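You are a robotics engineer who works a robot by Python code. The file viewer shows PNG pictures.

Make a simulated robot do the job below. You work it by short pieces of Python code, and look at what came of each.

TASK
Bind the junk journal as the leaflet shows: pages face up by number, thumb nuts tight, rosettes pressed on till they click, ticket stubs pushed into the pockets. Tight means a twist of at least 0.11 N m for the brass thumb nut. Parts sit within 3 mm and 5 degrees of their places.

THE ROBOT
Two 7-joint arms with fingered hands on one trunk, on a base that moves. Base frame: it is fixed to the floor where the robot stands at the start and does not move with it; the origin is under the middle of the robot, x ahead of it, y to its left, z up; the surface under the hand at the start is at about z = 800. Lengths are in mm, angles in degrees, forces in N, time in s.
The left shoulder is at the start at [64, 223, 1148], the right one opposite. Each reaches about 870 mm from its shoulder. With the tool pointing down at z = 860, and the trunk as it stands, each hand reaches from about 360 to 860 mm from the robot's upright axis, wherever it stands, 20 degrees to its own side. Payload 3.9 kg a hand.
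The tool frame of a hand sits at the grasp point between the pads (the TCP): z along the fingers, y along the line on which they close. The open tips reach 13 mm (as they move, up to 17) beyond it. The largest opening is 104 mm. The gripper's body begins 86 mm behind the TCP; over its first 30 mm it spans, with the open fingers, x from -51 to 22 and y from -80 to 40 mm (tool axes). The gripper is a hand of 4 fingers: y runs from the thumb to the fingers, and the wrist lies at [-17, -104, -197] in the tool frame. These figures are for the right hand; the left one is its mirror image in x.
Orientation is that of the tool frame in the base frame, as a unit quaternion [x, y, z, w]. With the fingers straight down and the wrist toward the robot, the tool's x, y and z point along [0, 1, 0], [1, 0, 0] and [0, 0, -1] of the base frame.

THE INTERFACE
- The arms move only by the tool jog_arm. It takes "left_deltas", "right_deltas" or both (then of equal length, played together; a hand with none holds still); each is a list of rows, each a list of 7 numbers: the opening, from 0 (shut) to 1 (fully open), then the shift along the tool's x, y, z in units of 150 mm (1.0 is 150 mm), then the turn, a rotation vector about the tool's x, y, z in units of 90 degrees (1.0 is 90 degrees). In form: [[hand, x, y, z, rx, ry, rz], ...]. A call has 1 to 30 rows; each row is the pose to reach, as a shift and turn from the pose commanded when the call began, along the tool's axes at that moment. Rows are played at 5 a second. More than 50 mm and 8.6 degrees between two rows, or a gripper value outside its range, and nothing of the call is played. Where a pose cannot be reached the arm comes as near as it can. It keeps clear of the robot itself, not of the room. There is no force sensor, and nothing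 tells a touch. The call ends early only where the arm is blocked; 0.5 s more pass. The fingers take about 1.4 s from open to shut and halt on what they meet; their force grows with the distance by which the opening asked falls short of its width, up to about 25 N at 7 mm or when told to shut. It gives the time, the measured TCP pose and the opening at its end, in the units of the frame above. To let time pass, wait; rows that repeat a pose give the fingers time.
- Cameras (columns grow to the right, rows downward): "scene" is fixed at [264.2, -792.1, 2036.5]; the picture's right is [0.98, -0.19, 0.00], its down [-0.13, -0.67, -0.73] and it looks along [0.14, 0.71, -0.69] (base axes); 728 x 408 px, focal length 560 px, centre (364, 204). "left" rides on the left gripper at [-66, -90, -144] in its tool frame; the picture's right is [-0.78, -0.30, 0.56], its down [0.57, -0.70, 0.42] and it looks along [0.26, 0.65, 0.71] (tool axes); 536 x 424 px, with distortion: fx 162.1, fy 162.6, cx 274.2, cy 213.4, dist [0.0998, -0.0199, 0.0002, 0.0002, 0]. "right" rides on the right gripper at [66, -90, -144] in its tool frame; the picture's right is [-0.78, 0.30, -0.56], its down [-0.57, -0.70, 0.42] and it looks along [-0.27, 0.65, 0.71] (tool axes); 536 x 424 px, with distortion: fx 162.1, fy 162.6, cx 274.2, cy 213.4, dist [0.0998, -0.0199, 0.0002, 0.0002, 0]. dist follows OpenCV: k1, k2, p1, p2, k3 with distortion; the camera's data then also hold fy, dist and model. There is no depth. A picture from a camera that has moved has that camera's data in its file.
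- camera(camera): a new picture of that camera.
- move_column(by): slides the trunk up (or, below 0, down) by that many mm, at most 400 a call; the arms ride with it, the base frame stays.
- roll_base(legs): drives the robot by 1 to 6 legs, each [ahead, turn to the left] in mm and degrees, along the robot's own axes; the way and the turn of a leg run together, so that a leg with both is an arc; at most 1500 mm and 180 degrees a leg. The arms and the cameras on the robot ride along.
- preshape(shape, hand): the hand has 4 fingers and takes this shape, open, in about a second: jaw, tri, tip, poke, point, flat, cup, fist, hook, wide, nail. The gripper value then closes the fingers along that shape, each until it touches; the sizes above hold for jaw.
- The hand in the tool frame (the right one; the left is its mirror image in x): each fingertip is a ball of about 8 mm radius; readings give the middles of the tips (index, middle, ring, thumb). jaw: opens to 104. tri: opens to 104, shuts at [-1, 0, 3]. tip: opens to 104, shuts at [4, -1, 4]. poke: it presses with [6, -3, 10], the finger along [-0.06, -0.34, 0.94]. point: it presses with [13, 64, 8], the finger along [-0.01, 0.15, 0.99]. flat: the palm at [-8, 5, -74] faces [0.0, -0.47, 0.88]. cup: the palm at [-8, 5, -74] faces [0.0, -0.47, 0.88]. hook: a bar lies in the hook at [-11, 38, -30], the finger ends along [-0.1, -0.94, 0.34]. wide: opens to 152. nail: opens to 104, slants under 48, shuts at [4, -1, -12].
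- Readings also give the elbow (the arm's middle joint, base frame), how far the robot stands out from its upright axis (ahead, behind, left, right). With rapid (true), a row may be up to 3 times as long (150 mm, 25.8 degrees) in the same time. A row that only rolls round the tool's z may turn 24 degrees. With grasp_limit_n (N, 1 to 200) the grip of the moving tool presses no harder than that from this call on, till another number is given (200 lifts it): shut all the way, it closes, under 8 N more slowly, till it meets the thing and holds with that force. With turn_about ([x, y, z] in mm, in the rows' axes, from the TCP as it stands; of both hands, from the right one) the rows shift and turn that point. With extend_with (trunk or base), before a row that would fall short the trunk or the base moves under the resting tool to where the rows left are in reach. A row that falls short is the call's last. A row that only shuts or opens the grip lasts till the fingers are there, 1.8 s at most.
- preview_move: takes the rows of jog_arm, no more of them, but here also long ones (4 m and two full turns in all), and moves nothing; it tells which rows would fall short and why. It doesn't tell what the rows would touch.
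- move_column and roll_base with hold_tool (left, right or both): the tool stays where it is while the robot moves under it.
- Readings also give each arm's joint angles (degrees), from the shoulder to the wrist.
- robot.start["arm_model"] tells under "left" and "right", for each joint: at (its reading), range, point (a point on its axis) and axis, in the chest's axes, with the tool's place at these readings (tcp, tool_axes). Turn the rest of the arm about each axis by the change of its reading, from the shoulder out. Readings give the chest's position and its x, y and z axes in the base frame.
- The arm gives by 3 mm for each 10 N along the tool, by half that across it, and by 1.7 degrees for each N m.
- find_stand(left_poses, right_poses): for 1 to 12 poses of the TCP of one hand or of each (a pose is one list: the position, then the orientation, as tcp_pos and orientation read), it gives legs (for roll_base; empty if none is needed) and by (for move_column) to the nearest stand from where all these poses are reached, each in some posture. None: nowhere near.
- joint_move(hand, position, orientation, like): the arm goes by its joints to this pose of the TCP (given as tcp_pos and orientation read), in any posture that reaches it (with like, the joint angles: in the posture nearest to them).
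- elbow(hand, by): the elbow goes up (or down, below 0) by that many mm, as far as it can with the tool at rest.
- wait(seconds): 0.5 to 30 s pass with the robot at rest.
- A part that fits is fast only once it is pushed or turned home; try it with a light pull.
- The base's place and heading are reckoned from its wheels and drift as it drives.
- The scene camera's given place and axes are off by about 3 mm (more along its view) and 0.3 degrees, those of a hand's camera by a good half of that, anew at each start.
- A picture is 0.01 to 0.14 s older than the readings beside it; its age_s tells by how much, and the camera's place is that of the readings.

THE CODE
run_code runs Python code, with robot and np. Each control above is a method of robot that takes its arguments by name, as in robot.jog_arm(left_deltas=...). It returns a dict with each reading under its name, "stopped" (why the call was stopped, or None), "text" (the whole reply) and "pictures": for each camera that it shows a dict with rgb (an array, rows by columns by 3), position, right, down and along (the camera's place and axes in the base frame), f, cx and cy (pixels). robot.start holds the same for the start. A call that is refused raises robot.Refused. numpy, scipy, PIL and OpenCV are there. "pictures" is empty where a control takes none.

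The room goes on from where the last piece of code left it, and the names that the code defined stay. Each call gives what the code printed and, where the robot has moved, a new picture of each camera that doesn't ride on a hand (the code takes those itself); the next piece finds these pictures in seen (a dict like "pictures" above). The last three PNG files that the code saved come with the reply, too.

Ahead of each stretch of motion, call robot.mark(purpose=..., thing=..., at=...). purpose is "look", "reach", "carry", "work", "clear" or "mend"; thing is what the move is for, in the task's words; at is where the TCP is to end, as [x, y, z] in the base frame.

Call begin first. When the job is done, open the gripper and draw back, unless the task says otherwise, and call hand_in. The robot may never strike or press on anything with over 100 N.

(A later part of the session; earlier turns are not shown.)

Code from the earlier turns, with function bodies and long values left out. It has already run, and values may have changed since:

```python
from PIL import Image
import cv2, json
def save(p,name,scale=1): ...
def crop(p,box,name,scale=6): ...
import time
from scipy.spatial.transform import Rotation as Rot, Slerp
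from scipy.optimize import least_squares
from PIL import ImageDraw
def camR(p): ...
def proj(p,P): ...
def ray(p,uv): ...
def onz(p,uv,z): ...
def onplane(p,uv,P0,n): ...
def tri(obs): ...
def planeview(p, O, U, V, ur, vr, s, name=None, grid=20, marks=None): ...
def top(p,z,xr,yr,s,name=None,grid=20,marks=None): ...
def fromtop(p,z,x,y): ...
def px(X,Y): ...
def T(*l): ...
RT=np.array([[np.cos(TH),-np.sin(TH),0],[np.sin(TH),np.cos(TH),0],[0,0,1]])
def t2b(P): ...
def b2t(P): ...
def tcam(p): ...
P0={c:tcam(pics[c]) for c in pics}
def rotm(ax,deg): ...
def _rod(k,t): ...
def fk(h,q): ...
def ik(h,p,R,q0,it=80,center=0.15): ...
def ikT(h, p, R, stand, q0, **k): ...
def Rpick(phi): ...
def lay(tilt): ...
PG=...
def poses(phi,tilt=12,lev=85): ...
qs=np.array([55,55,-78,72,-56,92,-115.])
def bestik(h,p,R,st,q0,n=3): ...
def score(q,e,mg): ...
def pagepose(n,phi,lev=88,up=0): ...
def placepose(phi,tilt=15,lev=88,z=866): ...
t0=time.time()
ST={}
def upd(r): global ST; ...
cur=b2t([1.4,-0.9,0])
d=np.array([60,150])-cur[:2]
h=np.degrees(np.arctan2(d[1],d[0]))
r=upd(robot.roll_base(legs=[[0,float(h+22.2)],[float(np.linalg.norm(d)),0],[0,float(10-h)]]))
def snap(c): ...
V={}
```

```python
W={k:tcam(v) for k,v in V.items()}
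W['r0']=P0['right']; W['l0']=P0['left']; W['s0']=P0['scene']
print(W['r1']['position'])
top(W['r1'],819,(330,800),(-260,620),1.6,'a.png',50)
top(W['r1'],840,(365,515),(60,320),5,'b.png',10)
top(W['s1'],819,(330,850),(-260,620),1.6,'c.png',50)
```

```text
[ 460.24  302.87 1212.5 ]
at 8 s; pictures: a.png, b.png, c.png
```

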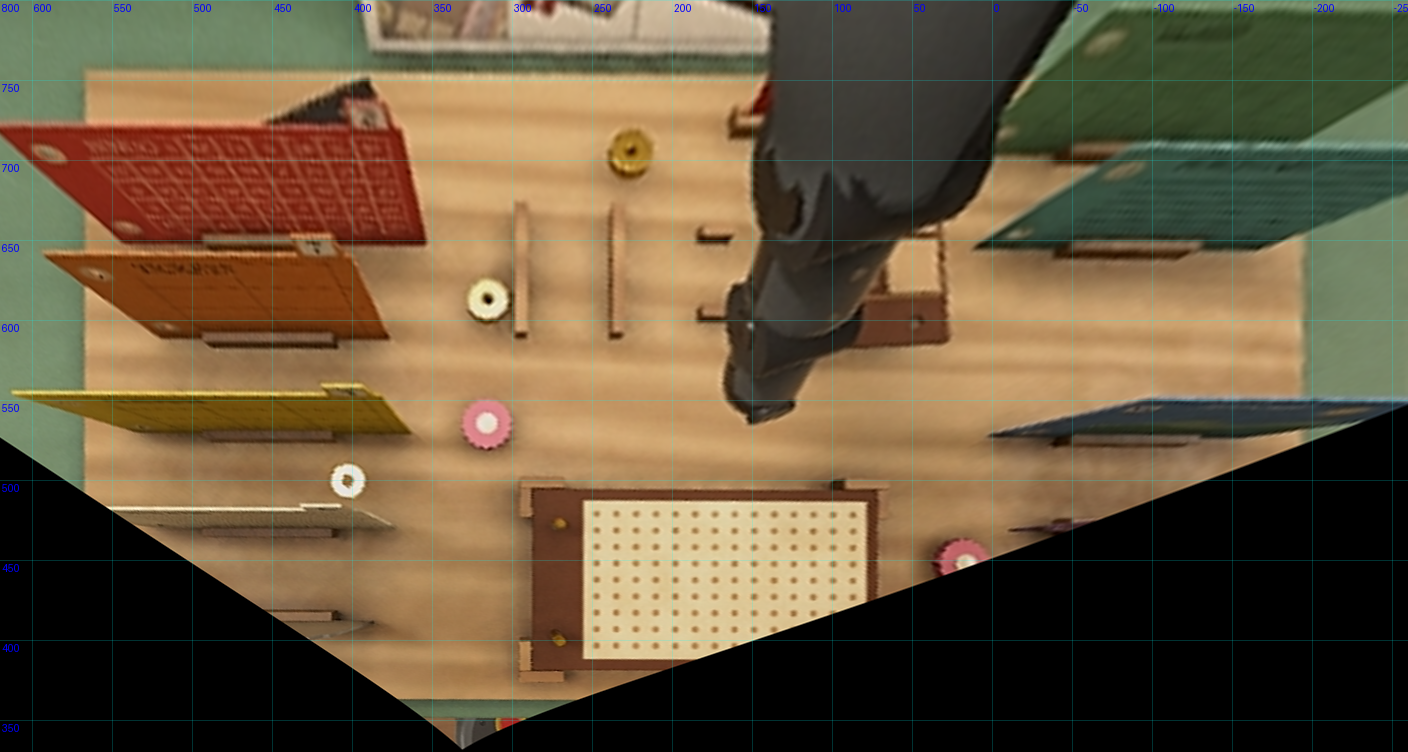

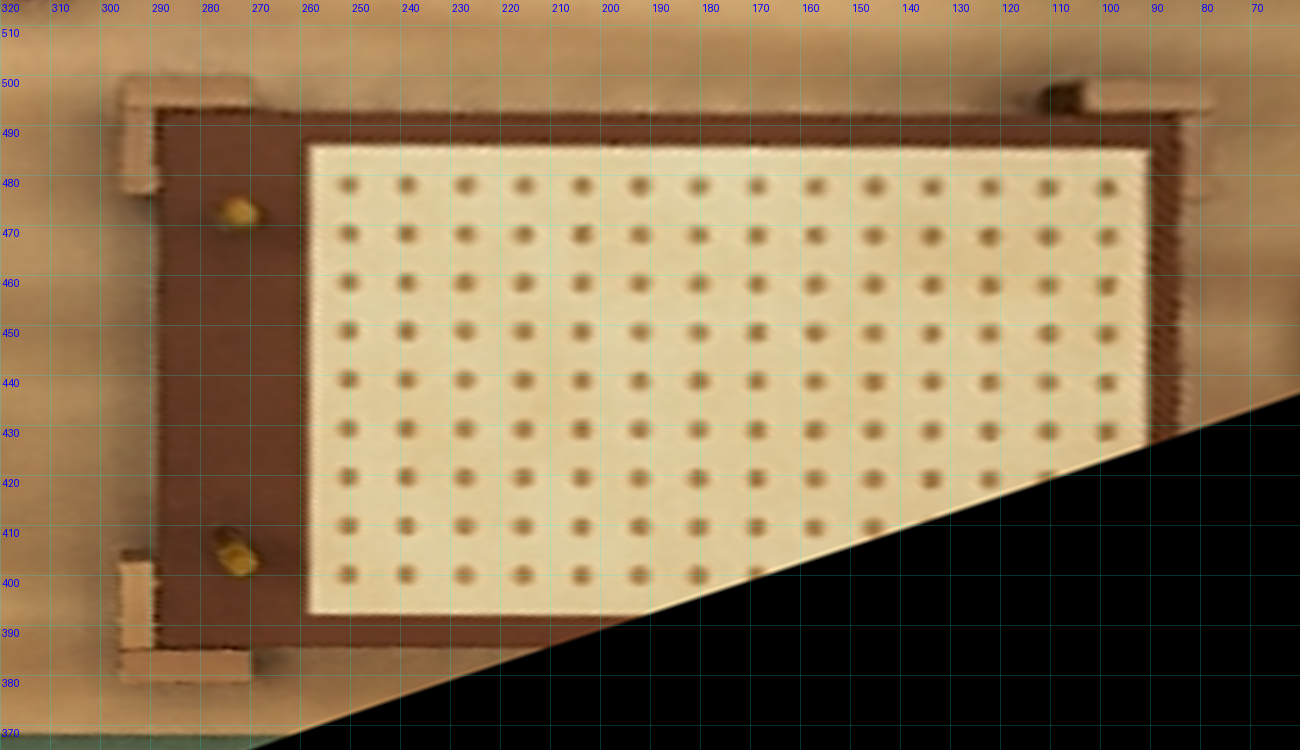

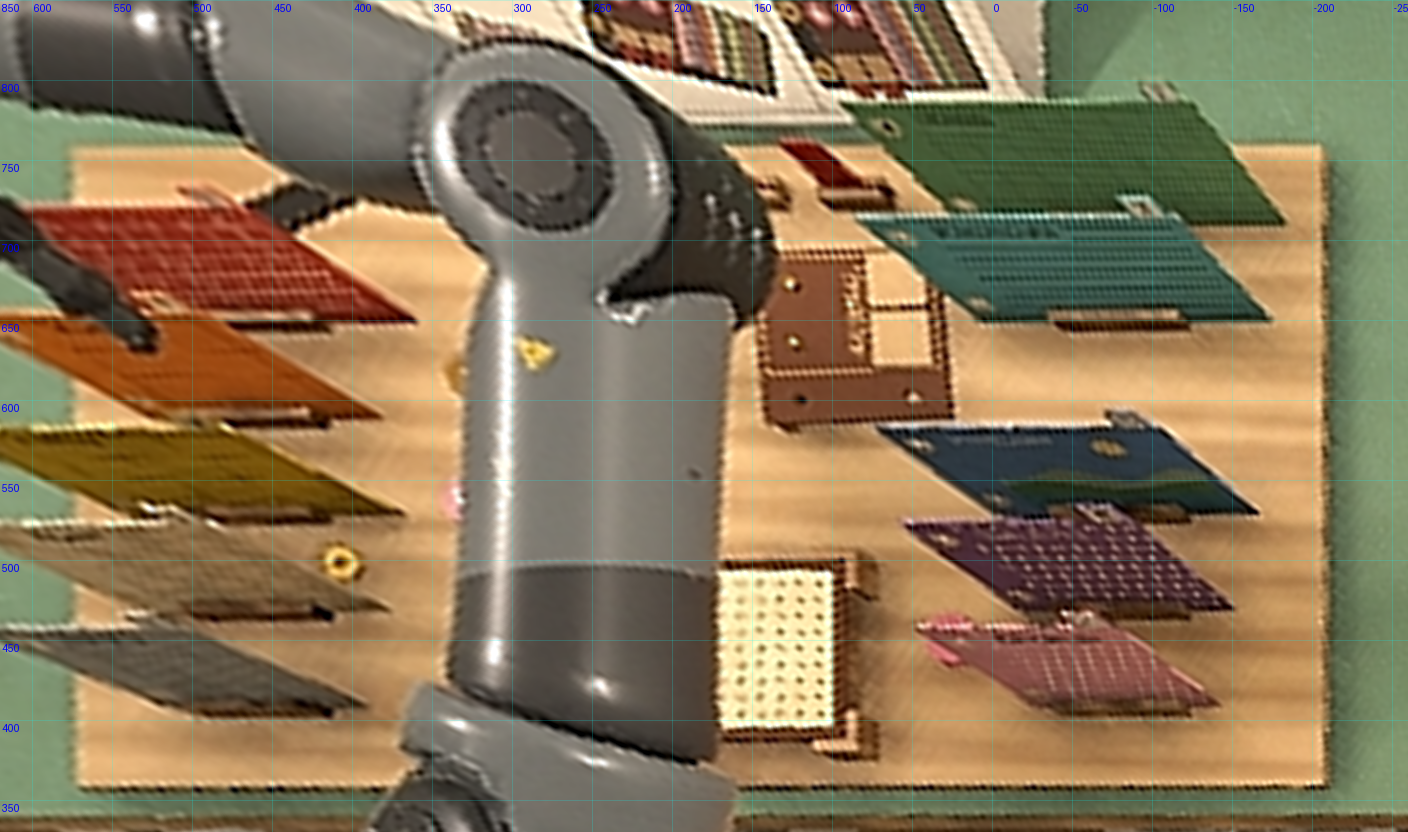

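```python
def meas(h):
    return b2t(ST[h+'_tcp_pos']), RT.T@Rot.from_quat(ST[h+'_orientation']).as_matrix()
CMD={h:meas(h) for h in ['left','right']}
GRIP={'left':1.0,'right':1.0}
def ang(Ra,Rb): return np.degrees(np.linalg.norm(Rot.from_matrix(Ra.T@Rb).as_rotvec()))
def torow(h,p,R,g):
    p0,R0=CMD[h]
    return [float(np.clip(g,0,1))]+list(map(float,R0.T@(p-p0)/150))+list(map(float,Rot.from_matrix(R0.T@R).as_rotvec()/(np.pi/2)))
def path(h,wps,v=40,w=7.5,blend=25,ease=True,start=None):
    # wps: (p,R,g); corners are rounded, speed eased at both ends
    p0,R0=CMD[h] if start is None else start[:2]
    K=[(p0,R0,GRIP[h] if start is None else start[2])]+[(np.asarray(p,float),R,g) for p,R,g in wps]
    P=[];Q=[];G=[]
    for (pa,Ra,ga),(pb,Rb,gb) in zip(K[:-1],K[1:]):
        n=max(2,int(max(np.linalg.norm(pb-pa),ang(Ra,Rb)*v/w)))
        s=np.arange(n)/n
        P.append(pa+s[:,None]*(pb-pa)); G.append(ga+s*(gb-ga))
        Q.append(Slerp([0,1],Rot.from_matrix([Ra,Rb]))(s).as_quat())
    P=np.vstack(P+[K[-1][0][None]]); G=np.concatenate(G+[[K[-1][2]]]); Q=np.vstack(Q+[Rot.from_matrix(K[-1][1]).as_quat()[None]])
    for i in range(1,len(Q)):
        if Q[i]@Q[i-1]<0: Q[i]*=-1
    N=len(P)
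    if blend and len(wps)>1:
        P2=P.copy();Q2=Q.copy()
        for i in range(N):
            k=min(blend,i,N-1-i); P2[i]=P[i-k:i+k+1].mean(0); Q2[i]=Q[i-k:i+k+1].mean(0)
        P,Q=P2,Q2/np.linalg.norm(Q2,axis=1)[:,None]
    RR=Rot.from_quat(Q)
    ds=np.maximum(np.linalg.norm(np.diff(P,axis=0),axis=1)/v,np.degrees((RR[:-1].inv()*RR[1:]).magnitude())/w)+1e-9
    S=np.r_[0,np.cumsum(ds)]
    if ease and S[-1]>1.5:
        n=int(np.ceil(S[-1]+1.0)); wt=np.ones(n); wt[0]=0.6; wt[-1]=0.4
    else:
        n=max(1,int(np.ceil(S[-1]-1e-6))); wt=np.ones(n)
    t=np.minimum(np.cumsum(wt)/wt.sum()*S[-1],S[-1]); sl=Slerp(S,RR)
    return [(np.array([np.interp(x,S,P[:,j]) for j in range(3)]),sl(x).as_matrix(),float(np.interp(x,S,G))) for x in t]
def status(h):
    p,R=meas(h); pc,Rc=CMD[h]
    print(h,'tcp',p,'meas-cmd',p-pc,'rot',np.degrees(Rot.from_matrix(R@Rc.T).as_rotvec()),'gap',ST[h+'_finger_gap'],'q',np.round(ST[h+'_joint angles']),'chest z',ST['chest position'][2],'t',ST['clock'])
def play(h,seq,quiet=False,**kw):
    for i in range(0,len(seq),30):
        part=seq[i:i+30]
        r=upd(robot.jog_arm(**{h+'_deltas':[torow(h,*s) for s in part]},**kw))
        CMD[h]=(part[-1][0],part[-1][1]); GRIP[h]=part[-1][2]
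        extra=[l for l in r['text'].split('\n') if not l.startswith(('clock','left_','right_','trunk travel','robot x','stands out','chest '))]
        if extra: print('TEXT:',extra)
        if r['stopped']:
            status(h); CMD[h]=meas(h); return r
    if not quiet: status(h)
    return r
def go(h,wps,v=40,w=7.5,blend=25,hold=0,**kw):
    seq=path(h,wps,v,w,blend); seq=seq+[seq[-1]]*hold
    return play(h,seq,**kw)
def prev(h,wps):
    r=robot.preview_move(**{h+'_deltas':[torow(h,np.asarray(p,float),R,g) for p,R,g in wps]}); print(r['text'][:900]); return r
def mark(purpose,thing,at): robot.mark(purpose=purpose,thing=thing,at=[float(round(x,1)) for x in t2b(at)])
PHI=70
Rp=Rpick(PHI)
pp,Rl=placepose(PHI,15,100,866); pp=pp+[4,3,0]
wp=[([710,-100,990],Rp,.35),([710,-100,903],Rp,.35),([710,-100,930],Rp,0),([690,30,1030],Rp,0),(pp+[0,0,80],Rl,0),(pp,Rl,0)]
r=prev('right',wp); print(r.keys())
```

```text
every row is in reach
right fingertips at the last pose, as now bent (base frame): [[370.0, 342.0, 831.0], [370.0, 319.0, 836.0], [375.0, 296.0, 842.0], [361.0, 359.0, 949.0]]
dict_keys(['stopped', 'text', 'every row is in reach', 'right fingertips at the last pose, as now bent (base frame)', 'pictures'])
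at 8 s; pictures: scene
```

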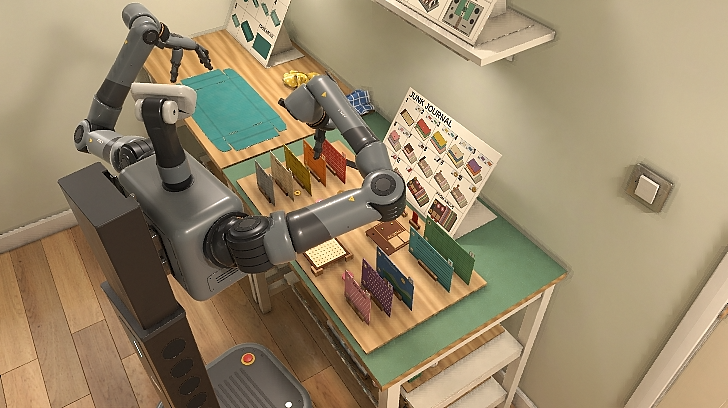

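```python
def shot(h,key):
    r=upd(robot.camera(camera=h)); p=tcam(r['pictures'][h])
    if h!='scene': p['tcp'],p['R']=meas(h); p['hand']=h; p['cmd']=CMD[h]
    W[key]=p; return p
W['r1']['tcp'],W['r1']['R']=meas('right'); W['r1']['hand']='right'
mark('reach','page 1 (green)',[710,-100,903])
pe=np.array([708,-100,975.])
p0,R0=CMD['right']; Rm=Slerp([0,1],Rot.from_matrix([R0,Rp]))(0.5).as_matrix()
go('right',[((p0+pe)/2,Rm,0.65)]); shot('right','r2')
go('right',[(pe,Rp,0.33)]); shot('right','r3')
print(ST['right_fingertips'])
save(W['r2'],'a.png',2); save(W['r3'],'b.png',2)
```

```text
TEXT: ["right joints allow a turn about the tool's z of: [320.0, -30.0]"]
right tcp [ 634.23   78.65 1023.5 ] meas-cmd [-0.14  2.14  0.9 ] rot [0.01 0.07 0.14] gap 65.6 q [  66.   83.  -52.  113. -105.   66. -122.] chest z 1147.3 t 9.9
TEXT: ["right joints allow a turn about the tool's z of: [160.0, 0.0]"]
right tcp [ 707.12 -100.87  974.2 ] meas-cmd [-0.88 -0.87 -0.8 ] rot [ 0.   -0.05 -0.05] gap 35.2 q [  43.   98.  -51.   94.  -74.   39. -158.] chest z 1147.3 t 11.6
[[9.1, 23.0, 4.0], [-11.3, 25.3, 3.3], [-31.2, 25.1, 0.5], [-0.5, -22.6, 2.0]]
at 12 s; pictures: scene, a.png, b.png
```

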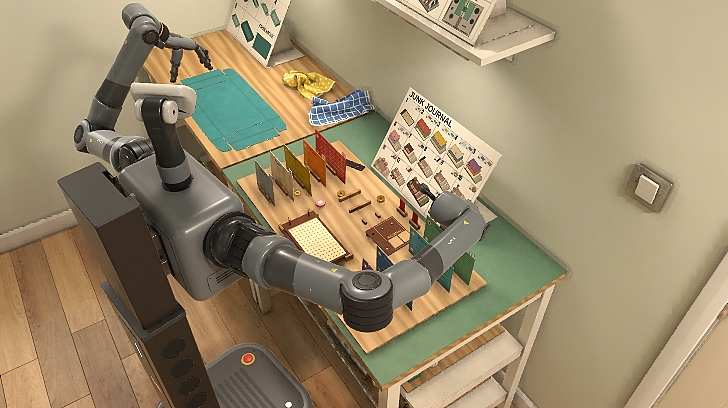

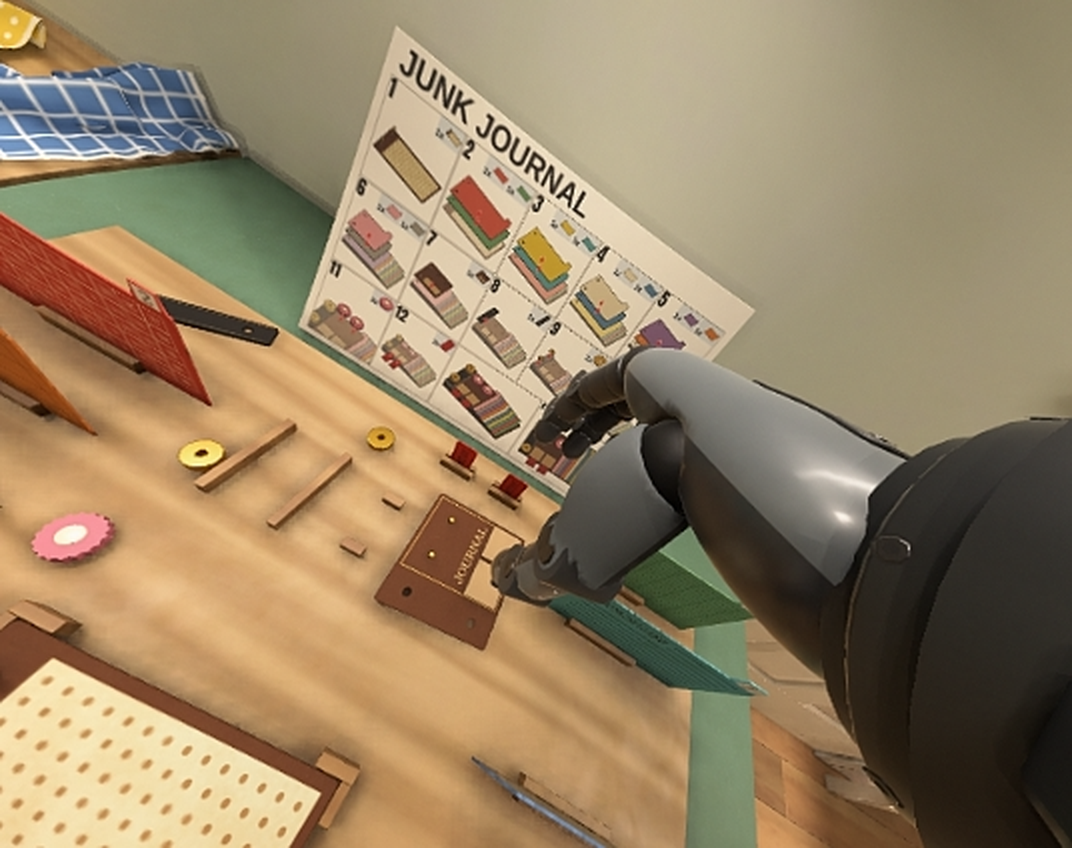

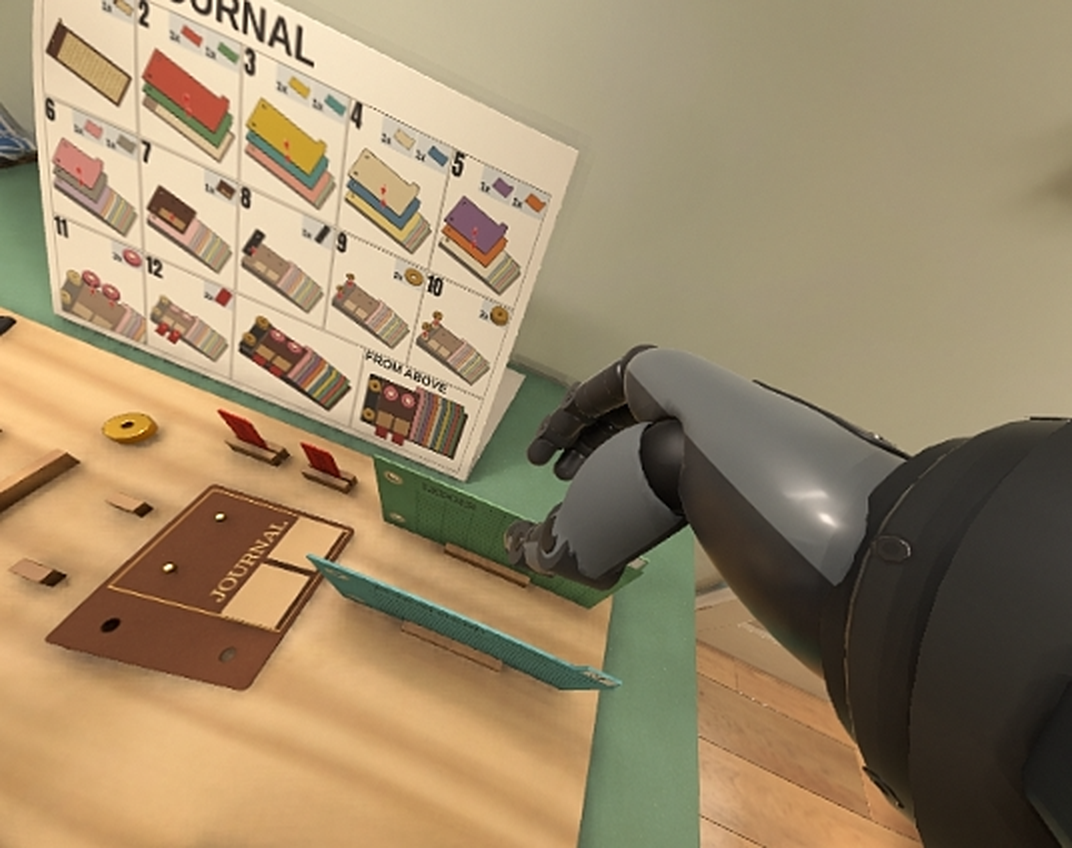

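```python
tl=tri([(W['r2'],(397/2-.25,27/2-.25)),(W['r1'],(593/2-.25,200/2-.25))]); print(tl)
tr_=tri([(W['r2'],(755/2-.25,310/2-.25)),(W['r3'],(578/2-.25,150/2-.25))]); print(tr_)
bl=tri([(W['r2'],(299/2-.25,327/2-.25)),(W['r3'],(55/2-.25,314/2-.25)),(W['r1'],(448/2-.25,376/2-.25))]); print(bl)
vv=(bl[0]-tl[0]); vv[1]=0; Lh=np.linalg.norm(vv); vv/=Lh
planeview(W['r3'],tl[0],[0,-1,0],vv,(-10,440),(20,Lh+10),3.2,'a.png',0)
planeview(W['r3'],[709,0,0],[0,1,0],[0,0,1],(40,-220),(940,800),5,'b.png',10)
planeview(W['r0'],[705,0,0],[0,1,0],[0,0,1],(40,-220),(940,800),5,'c.png',10)
```

```text
(array([ 926.09,  387.8 , 1067.38]), [array([-0.3,  0.4]), array([ 0.5, -0.4])])
(array([ 928.53,  -30.24, 1066.28]), [array([ 0.3, -0.3]), array([-0.2,  0.3])])
(array([777.44, 388.27, 809.85]), [array([0.5, 0. ]), array([-0.2,  0.2]), array([-0.3, -0.3])])
at 12 s; pictures: a.png, b.png, c.png
```

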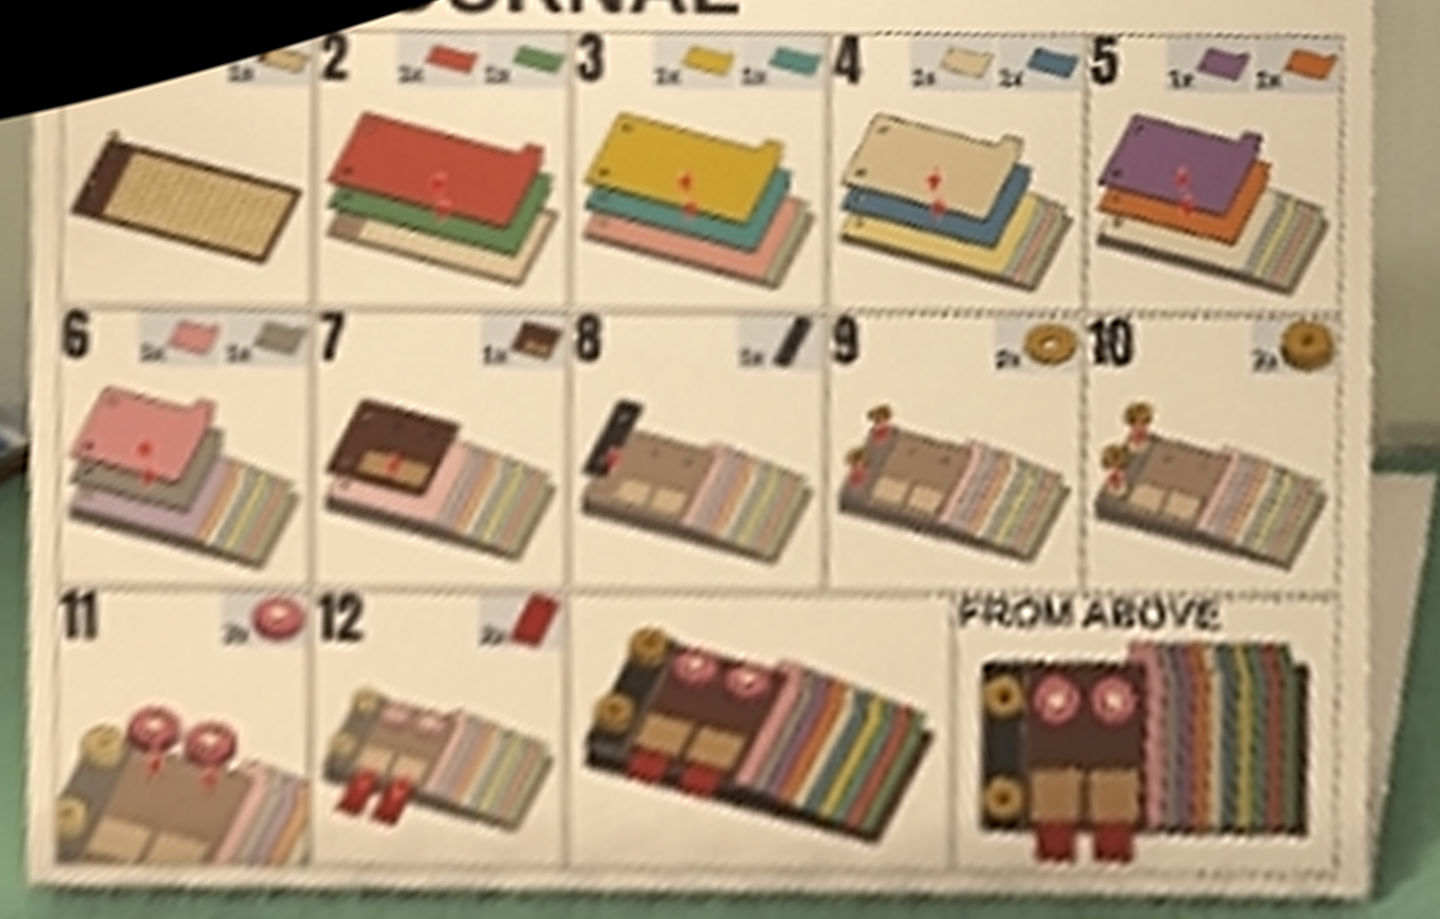

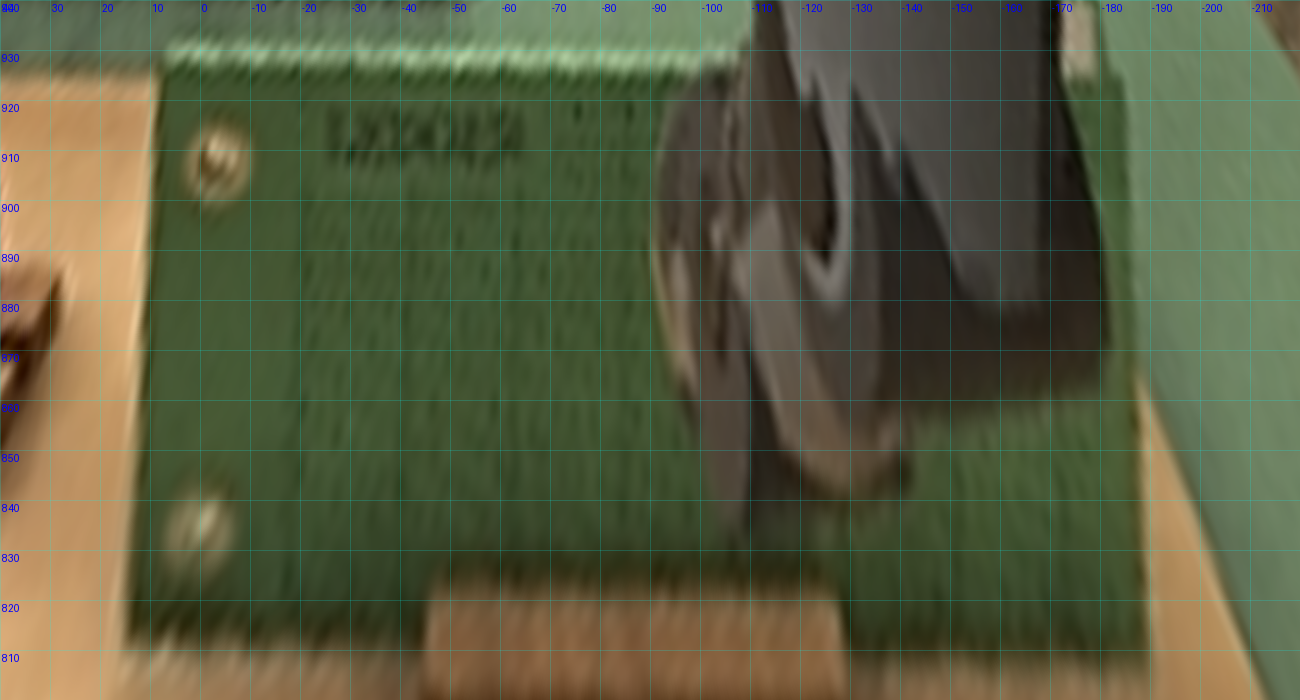

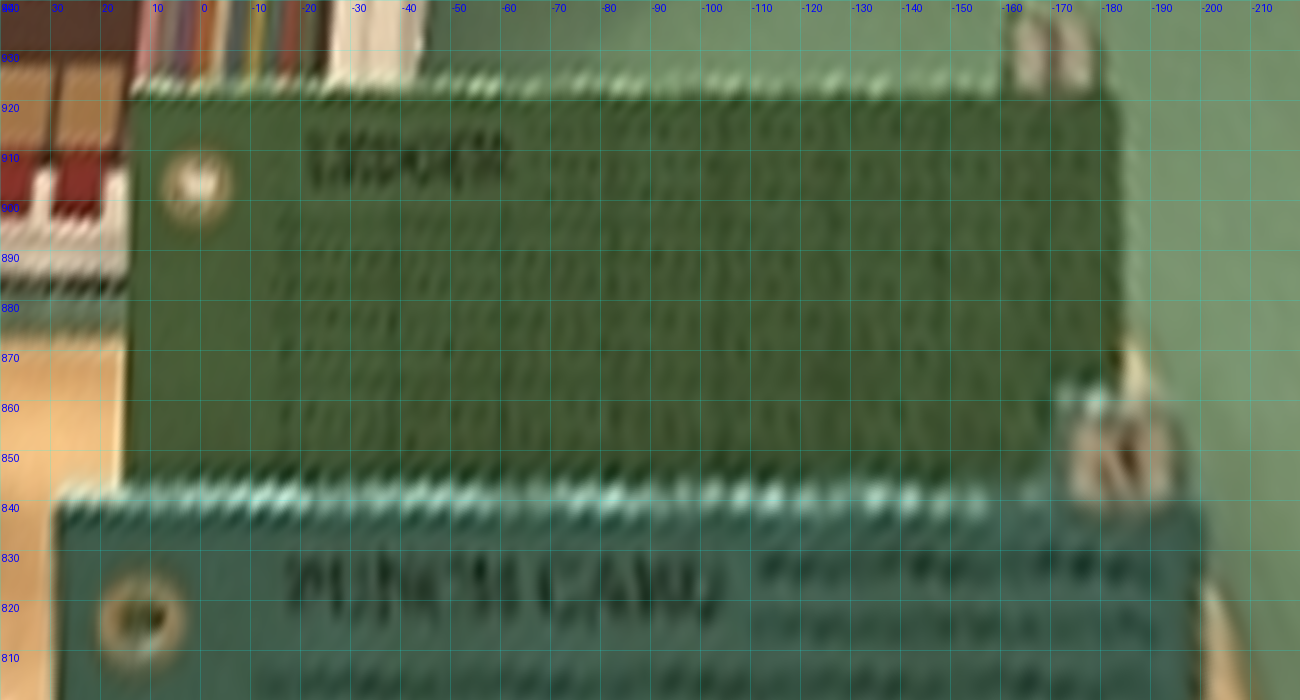

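```python
def patch(p,O,U,Vv,hu,hv,s):
    us=np.arange(-int(hu*s),int(hu*s)+1)/s; vs=np.arange(-int(hv*s),int(hv*s)+1)/s
    uu,vv=np.meshgrid(us,vs); P=np.asarray(O,float)+uu[...,None]*np.asarray(U,float)+vv[...,None]*np.asarray(Vv,float)
    uv=proj(p,P).astype(np.float32); H,Wd=p['rgb'].shape[:2]
    ok=(uv[...,0]>1).all() and (uv[...,0]<Wd-2).all() and (uv[...,1]>1).all() and (uv[...,1]<H-2).all()
    return cv2.remap(p['rgb'].astype(np.float32),uv[...,0],uv[...,1],cv2.INTER_CUBIC),ok
def peak(M):
    j,i=np.unravel_index(np.argmax(M),M.shape)
    if i in(0,M.shape[1]-1) or j in(0,M.shape[0]-1): return None
    dx=0.5*(M[j,i-1]-M[j,i+1])/(M[j,i-1]-2*M[j,i]+M[j,i+1]-1e-12); dy=0.5*(M[j-1,i]-M[j+1,i])/(M[j-1,i]-2*M[j,i]+M[j+1,i]-1e-12)
    return i+dx,j+dy,M[j,i]
def match(pa,pb,O,U=(1,0,0),Vv=(0,1,0),half=12,srch=6,s=2,Ob=None,blur=1.0):
    O=np.asarray(O,float); Ob=O if Ob is None else np.asarray(Ob,float)
    A,ok=patch(pa,O,U,Vv,half,half,s); B,ok2=patch(pb,Ob,U,Vv,half+srch,half+srch,s)
    if not(ok and ok2): return None
    A=cv2.GaussianBlur(A,(0,0),blur*s); B=cv2.GaussianBlur(B,(0,0),blur*s)
    M=cv2.matchTemplate(B,A,cv2.TM_CCOEFF_NORMED); pk=peak(M)
    if pk is None: return None
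    c=(M.shape[0]-1)/2
    return proj(pb,Ob+(pk[0]-c)/s*np.asarray(U,float)+(pk[1]-c)/s*np.asarray(Vv,float)),pk[2]
OBS={}  # name -> {view: uv}
def addlm(name,ref,O,views,U=(1,0,0),Vv=(0,1,0),half=12,srch=6,th=0.8,off=None):
    o=OBS.setdefault(name,{}); o[ref]=proj(W[ref],O)
    for k in views:
        Ob=np.asarray(O,float)+(np.array([-3,-1,0]) if k=='r0' else 0)
        m=match(W[ref],W[k],O,U,Vv,half,srch,Ob=Ob)
        if m and m[1]>th: o[k]=m[0]
    return {k:1 for k in o}
# endpaper dots
for i in range(14):
    for j in range(9):
        if (i+j)%2==0: addlm('dot%d_%d'%(i,j),'r1',[477.8-j*9.72,250.3-i*11.68,840],['r2'],half=4,srch=4)
for u in range(30,420,45):
    for v in range(60,290,45):
        addlm('lf%d_%d'%(u,v),'r3',tl[0]+np.array([0,-u,0])+vv*v,['r1','r2','r0'],U=(0,-1,0),Vv=vv,half=22,srch=8,th=0.85)
for n,O,hf in [('rosL',[533,316,830],15),('nut1',[610,314,826],13),('nut2',[700,227,826],13),('washL',[500,402,819],12),('rosR',[447,20,830],15)]:
    print(n,addlm(n,'r1',O,['r2','r3','r0'],half=hf))
top(W['r3'],823,(560,760),(0,260),4.5,'a.png',20)
top(W['r2'],823,(560,760),(0,260),4.5,'b.png',20)
print(sum(len(o)>1 for o in OBS.values()))
```

```text
rosL {'r1': 1}
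nut1 {'r1': 1, 'r2': 1}
nut2 {'r1': 1}
washL {'r1': 1}
rosR {'r1': 1}
51
at 12 s; pictures: a.png, b.png
```

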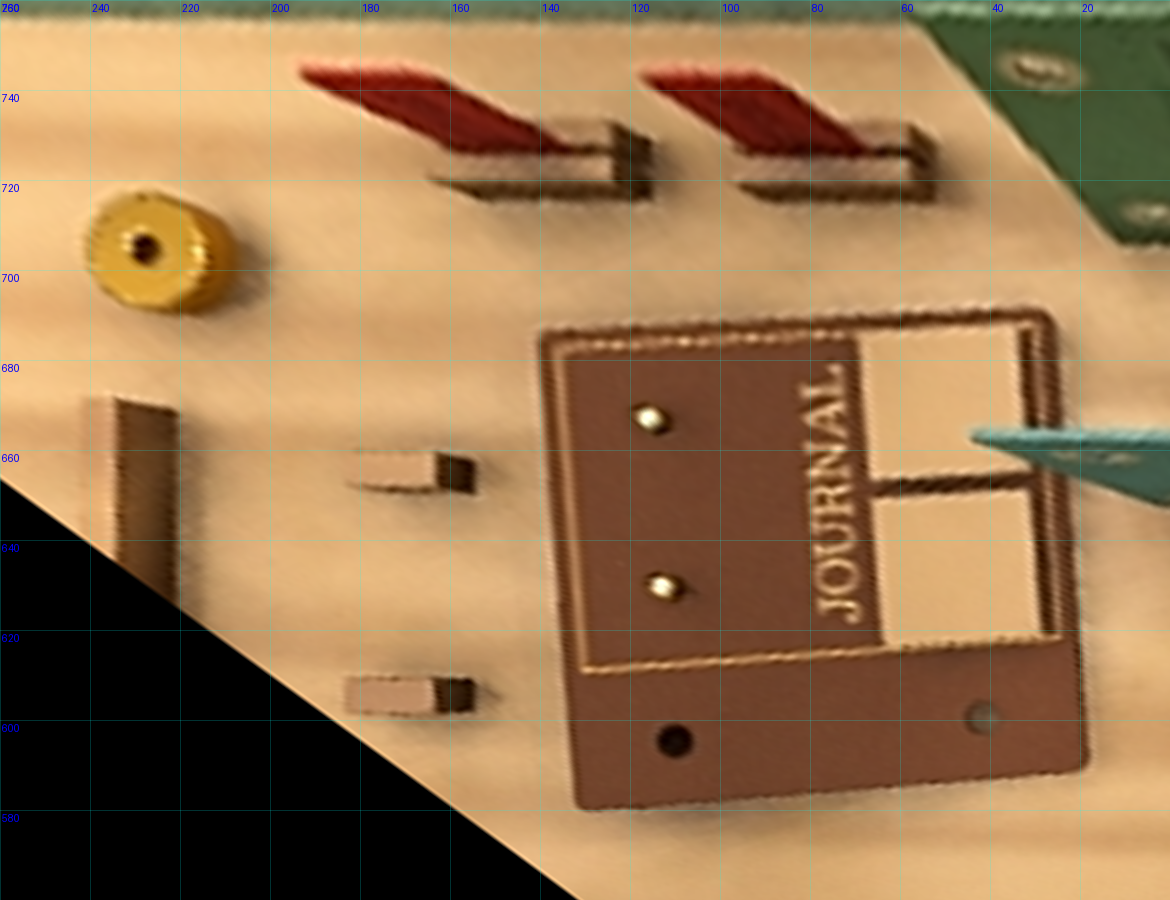

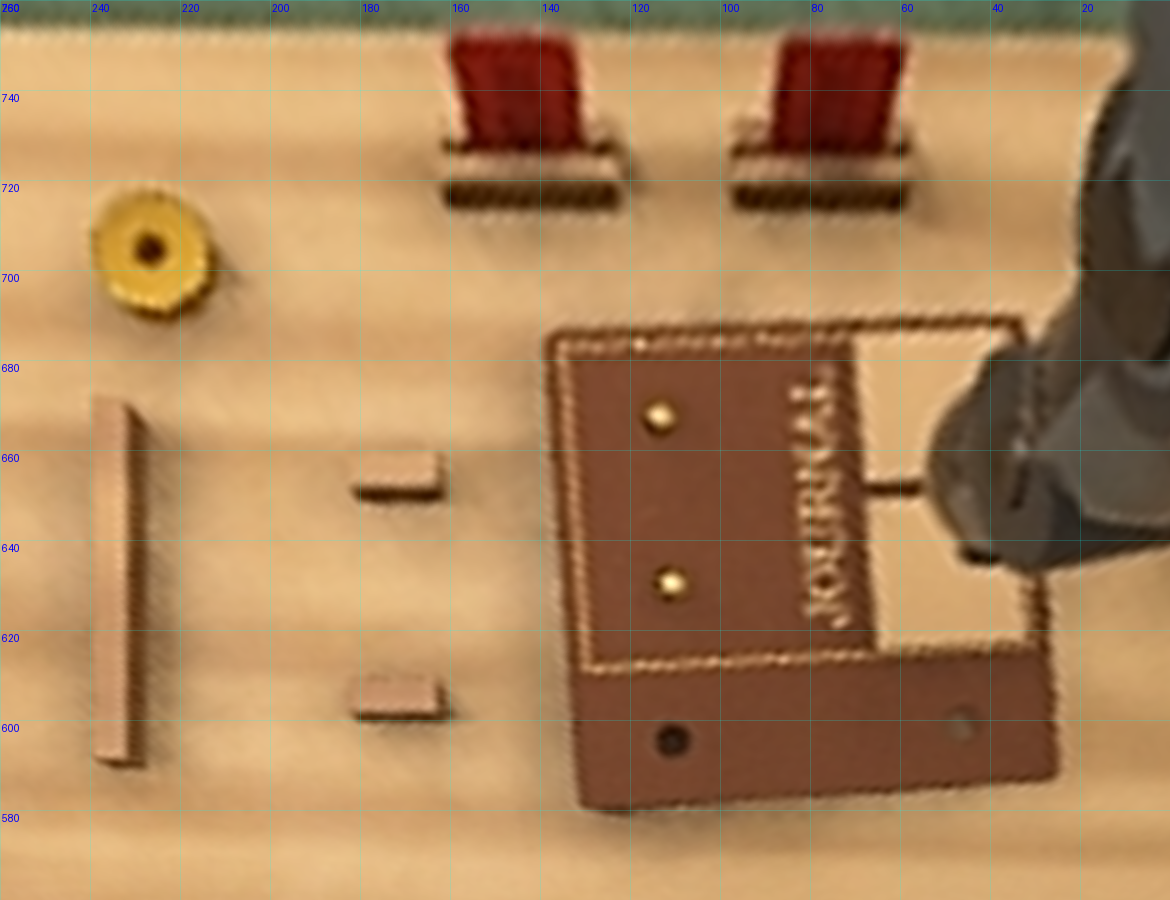

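```python
def tv(k,z,X,Y,a0,b0,s): return proj(W[k],[a0-Y/s,b0-X/s,z])
for n,(X3,Y3),(X2,Y2) in [('nut2',(144,249),(150,248)),('stud1',(649,418),(659,415)),('stud2',(662,586),(671,583)),('ch1',(675,741),(673,741)),('ch2',(981,717),(962,723))]:
    OBS[n]={'r3':tv('r3',823,X3,Y3,760,260,4.5),'r2':tv('r2',823,X2,Y2,760,260,4.5)}
OBS['nut2']['r1']=tv('r1',819,631,151,800,620,1.6)
OBS['ch2']['r1']=tv('r1',819,918,321,800,620,1.6)
for n,(X,Y) in [('stud1',(804,292)),('stud2',(810,353)),('ch1',(812,410)),('ch2',(922,406))]: OBS[n]['r0']=tv('r0',819,X,Y,850,620,1.6)
def zoom(k,uv,half,s,name=None,marks=None):
    p=W[k] if isinstance(k,str) else k
    hx,hy=(half,half) if np.isscalar(half) else half
    u0,v0=int(round(uv[0]))-hx,int(round(uv[1]))-hy
    M=np.array([[1/s,0,u0],[0,1/s,v0]],float)
    im=cv2.warpAffine(p['rgb'].astype(np.uint8),M,(2*hx*s,2*hy*s),flags=cv2.INTER_CUBIC|cv2.WARP_INVERSE_MAP)
    I=Image.fromarray(im); d=ImageDraw.Draw(I,'RGBA')
    for u in range((u0//10+1)*10,u0+2*hx,10): d.line([((u-u0)*s,0),((u-u0)*s,I.height)],fill=(0,255,255,40)); d.text(((u-u0)*s+2,2),str(u),fill=(0,0,255,255))
    for v in range((v0//10+1)*10,v0+2*hy,10): d.line([(0,(v-v0)*s),(I.width,(v-v0)*s)],fill=(0,255,255,40)); d.text((2,(v-v0)*s+2),str(v),fill=(0,0,255,255))
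    if marks is not None:
        for m in marks:
            X,Y=(m[0]-u0)*s,(m[1]-v0)*s; d.ellipse([X-1.2,Y-1.2,X+1.2,Y+1.2],fill=(255,0,255,255))
    if name: I.save(name)
    return I
def adj(p,ext,dp=np.zeros(6)):
    q=dict(p); Rc=camR(p).T  # columns: camera axes in the table frame
    R2=Rot.from_rotvec(np.radians(dp[3:])).as_matrix()@Rc@Rot.from_rotvec(np.radians(ext[3:])).as_matrix()
    q['position']=p['position']+Rc@ext[:3]+dp[:3]; q['right'],q['down'],q['along']=R2.T; return q
def BA(views,sig=0.25,loose=('r0',)):
    names=[n for n,o in OBS.items() if sum(k in views for k in o)>1]
    X0=np.array([tri([(W[k],uv) for k,uv in OBS[n].items() if k in views])[0] for n in names])
    idx={k:[i for i,n in enumerate(names) if k in OBS[n]] for k in views}
    UV={k:np.array([OBS[names[i]][k] for i in idx[k]]).reshape(-1,2) for k in views}
    nv=len(views)
    def f(x):
        ext=x[:6]; dp=x[6:6+6*nv].reshape(nv,6); X=x[6+6*nv:].reshape(-1,3); r=[ext/np.array([1.7]*3+[.25]*3)]
        for i,k in enumerate(views):
            r.append(dp[i]/(np.array([6,6,.8,.08,.08,.5]) if k in loose else np.array([.7]*3+[.07]*3)))
        for i,k in enumerate(views):
            e=((proj(adj(W[k],ext,dp[i]),X[idx[k]])-UV[k])/sig).ravel(); r.append(np.sign(e)*np.sqrt(2*(np.sqrt(1+e*e)-1)))
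        return np.concatenate(r)
    s=least_squares(f,np.r_[np.zeros(6+6*nv),X0.ravel()],max_nfev=40)
    x=s.x; return x[:6],dict(zip(views,x[6:6+6*nv].reshape(nv,6))),dict(zip(names,x[6+6*nv:].reshape(-1,3))),np.sqrt(np.mean(s.fun**2))
EXT,DP,LM,rms=BA(['r0','r1','r2','r3']); print(EXT,DP,rms)
for n in LM:
    if not n.startswith(('dot','lf')): print(n,LM[n])
print(np.array([LM[n] for n in LM if n.startswith('dot')]).mean(0),np.array([LM[n][2] for n in LM if n.startswith('dot')]).std())
zoom('r3',(250,280),(80,70),8,'a.png'); zoom('r0',(185,170),(70,55),9,'b.png'); zoom('r1',(345,315),(55,50),9,'c.png')
```

```text
[ 0.37  0.35  0.03 -0.1   0.2  -0.07] {'r0': array([ 2.59,  1.61,  0.1 , -0.  , -0.  , -0.43]), 'r1': array([ 0.01,  0.07,  0.29,  0.02, -0.03, -0.01]), 'r2': array([-0.06, -0.23, -0.19, -0.  ,  0.02, -0.01]), 'r3': array([ 0.01,  0.14, -0.18, -0.03,  0.  ,  0.03])} 0.30852504563231214
nut1 [611.47 311.99 823.9 ]
nut2 [704.18 223.95 823.55]
stud1 [666.39 111.23 825.86]
stud2 [629.51 108.44 825.39]
ch1 [595.42 108.49 822.06]
ch2 [600.31  42.56 816.7 ]
code17:44: RuntimeWarning: Mean of empty slice.
  print(np.array([LM[n] for n in LM if n.startswith('dot')]).mean(0),np.array([LM[n][2] for n in LM if n.startswith('dot')]).std())
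numpy/_core/_methods.py:144: RuntimeWarning: invalid value encountered in scalar divide
  ret = ret.dtype.type(ret / rcount)
numpy/_core/_methods.py:222: RuntimeWarning: Degrees of freedom <= 0 for slice
  ret = _var(a, axis=axis, dtype=dtype, out=out, ddof=ddof,
numpy/_core/_methods.py:180: RuntimeWarning: invalid value encountered in divide
  arrmean = um.true_divide(arrmean, div, out=arrmean,
numpy/_core/_methods.py:214: RuntimeWarning: invalid value encountered in scalar divide
  ret = ret.dtype.type(ret / rcount)
nan nan
at 12 s; pictures: a.png, b.png, c.png
```

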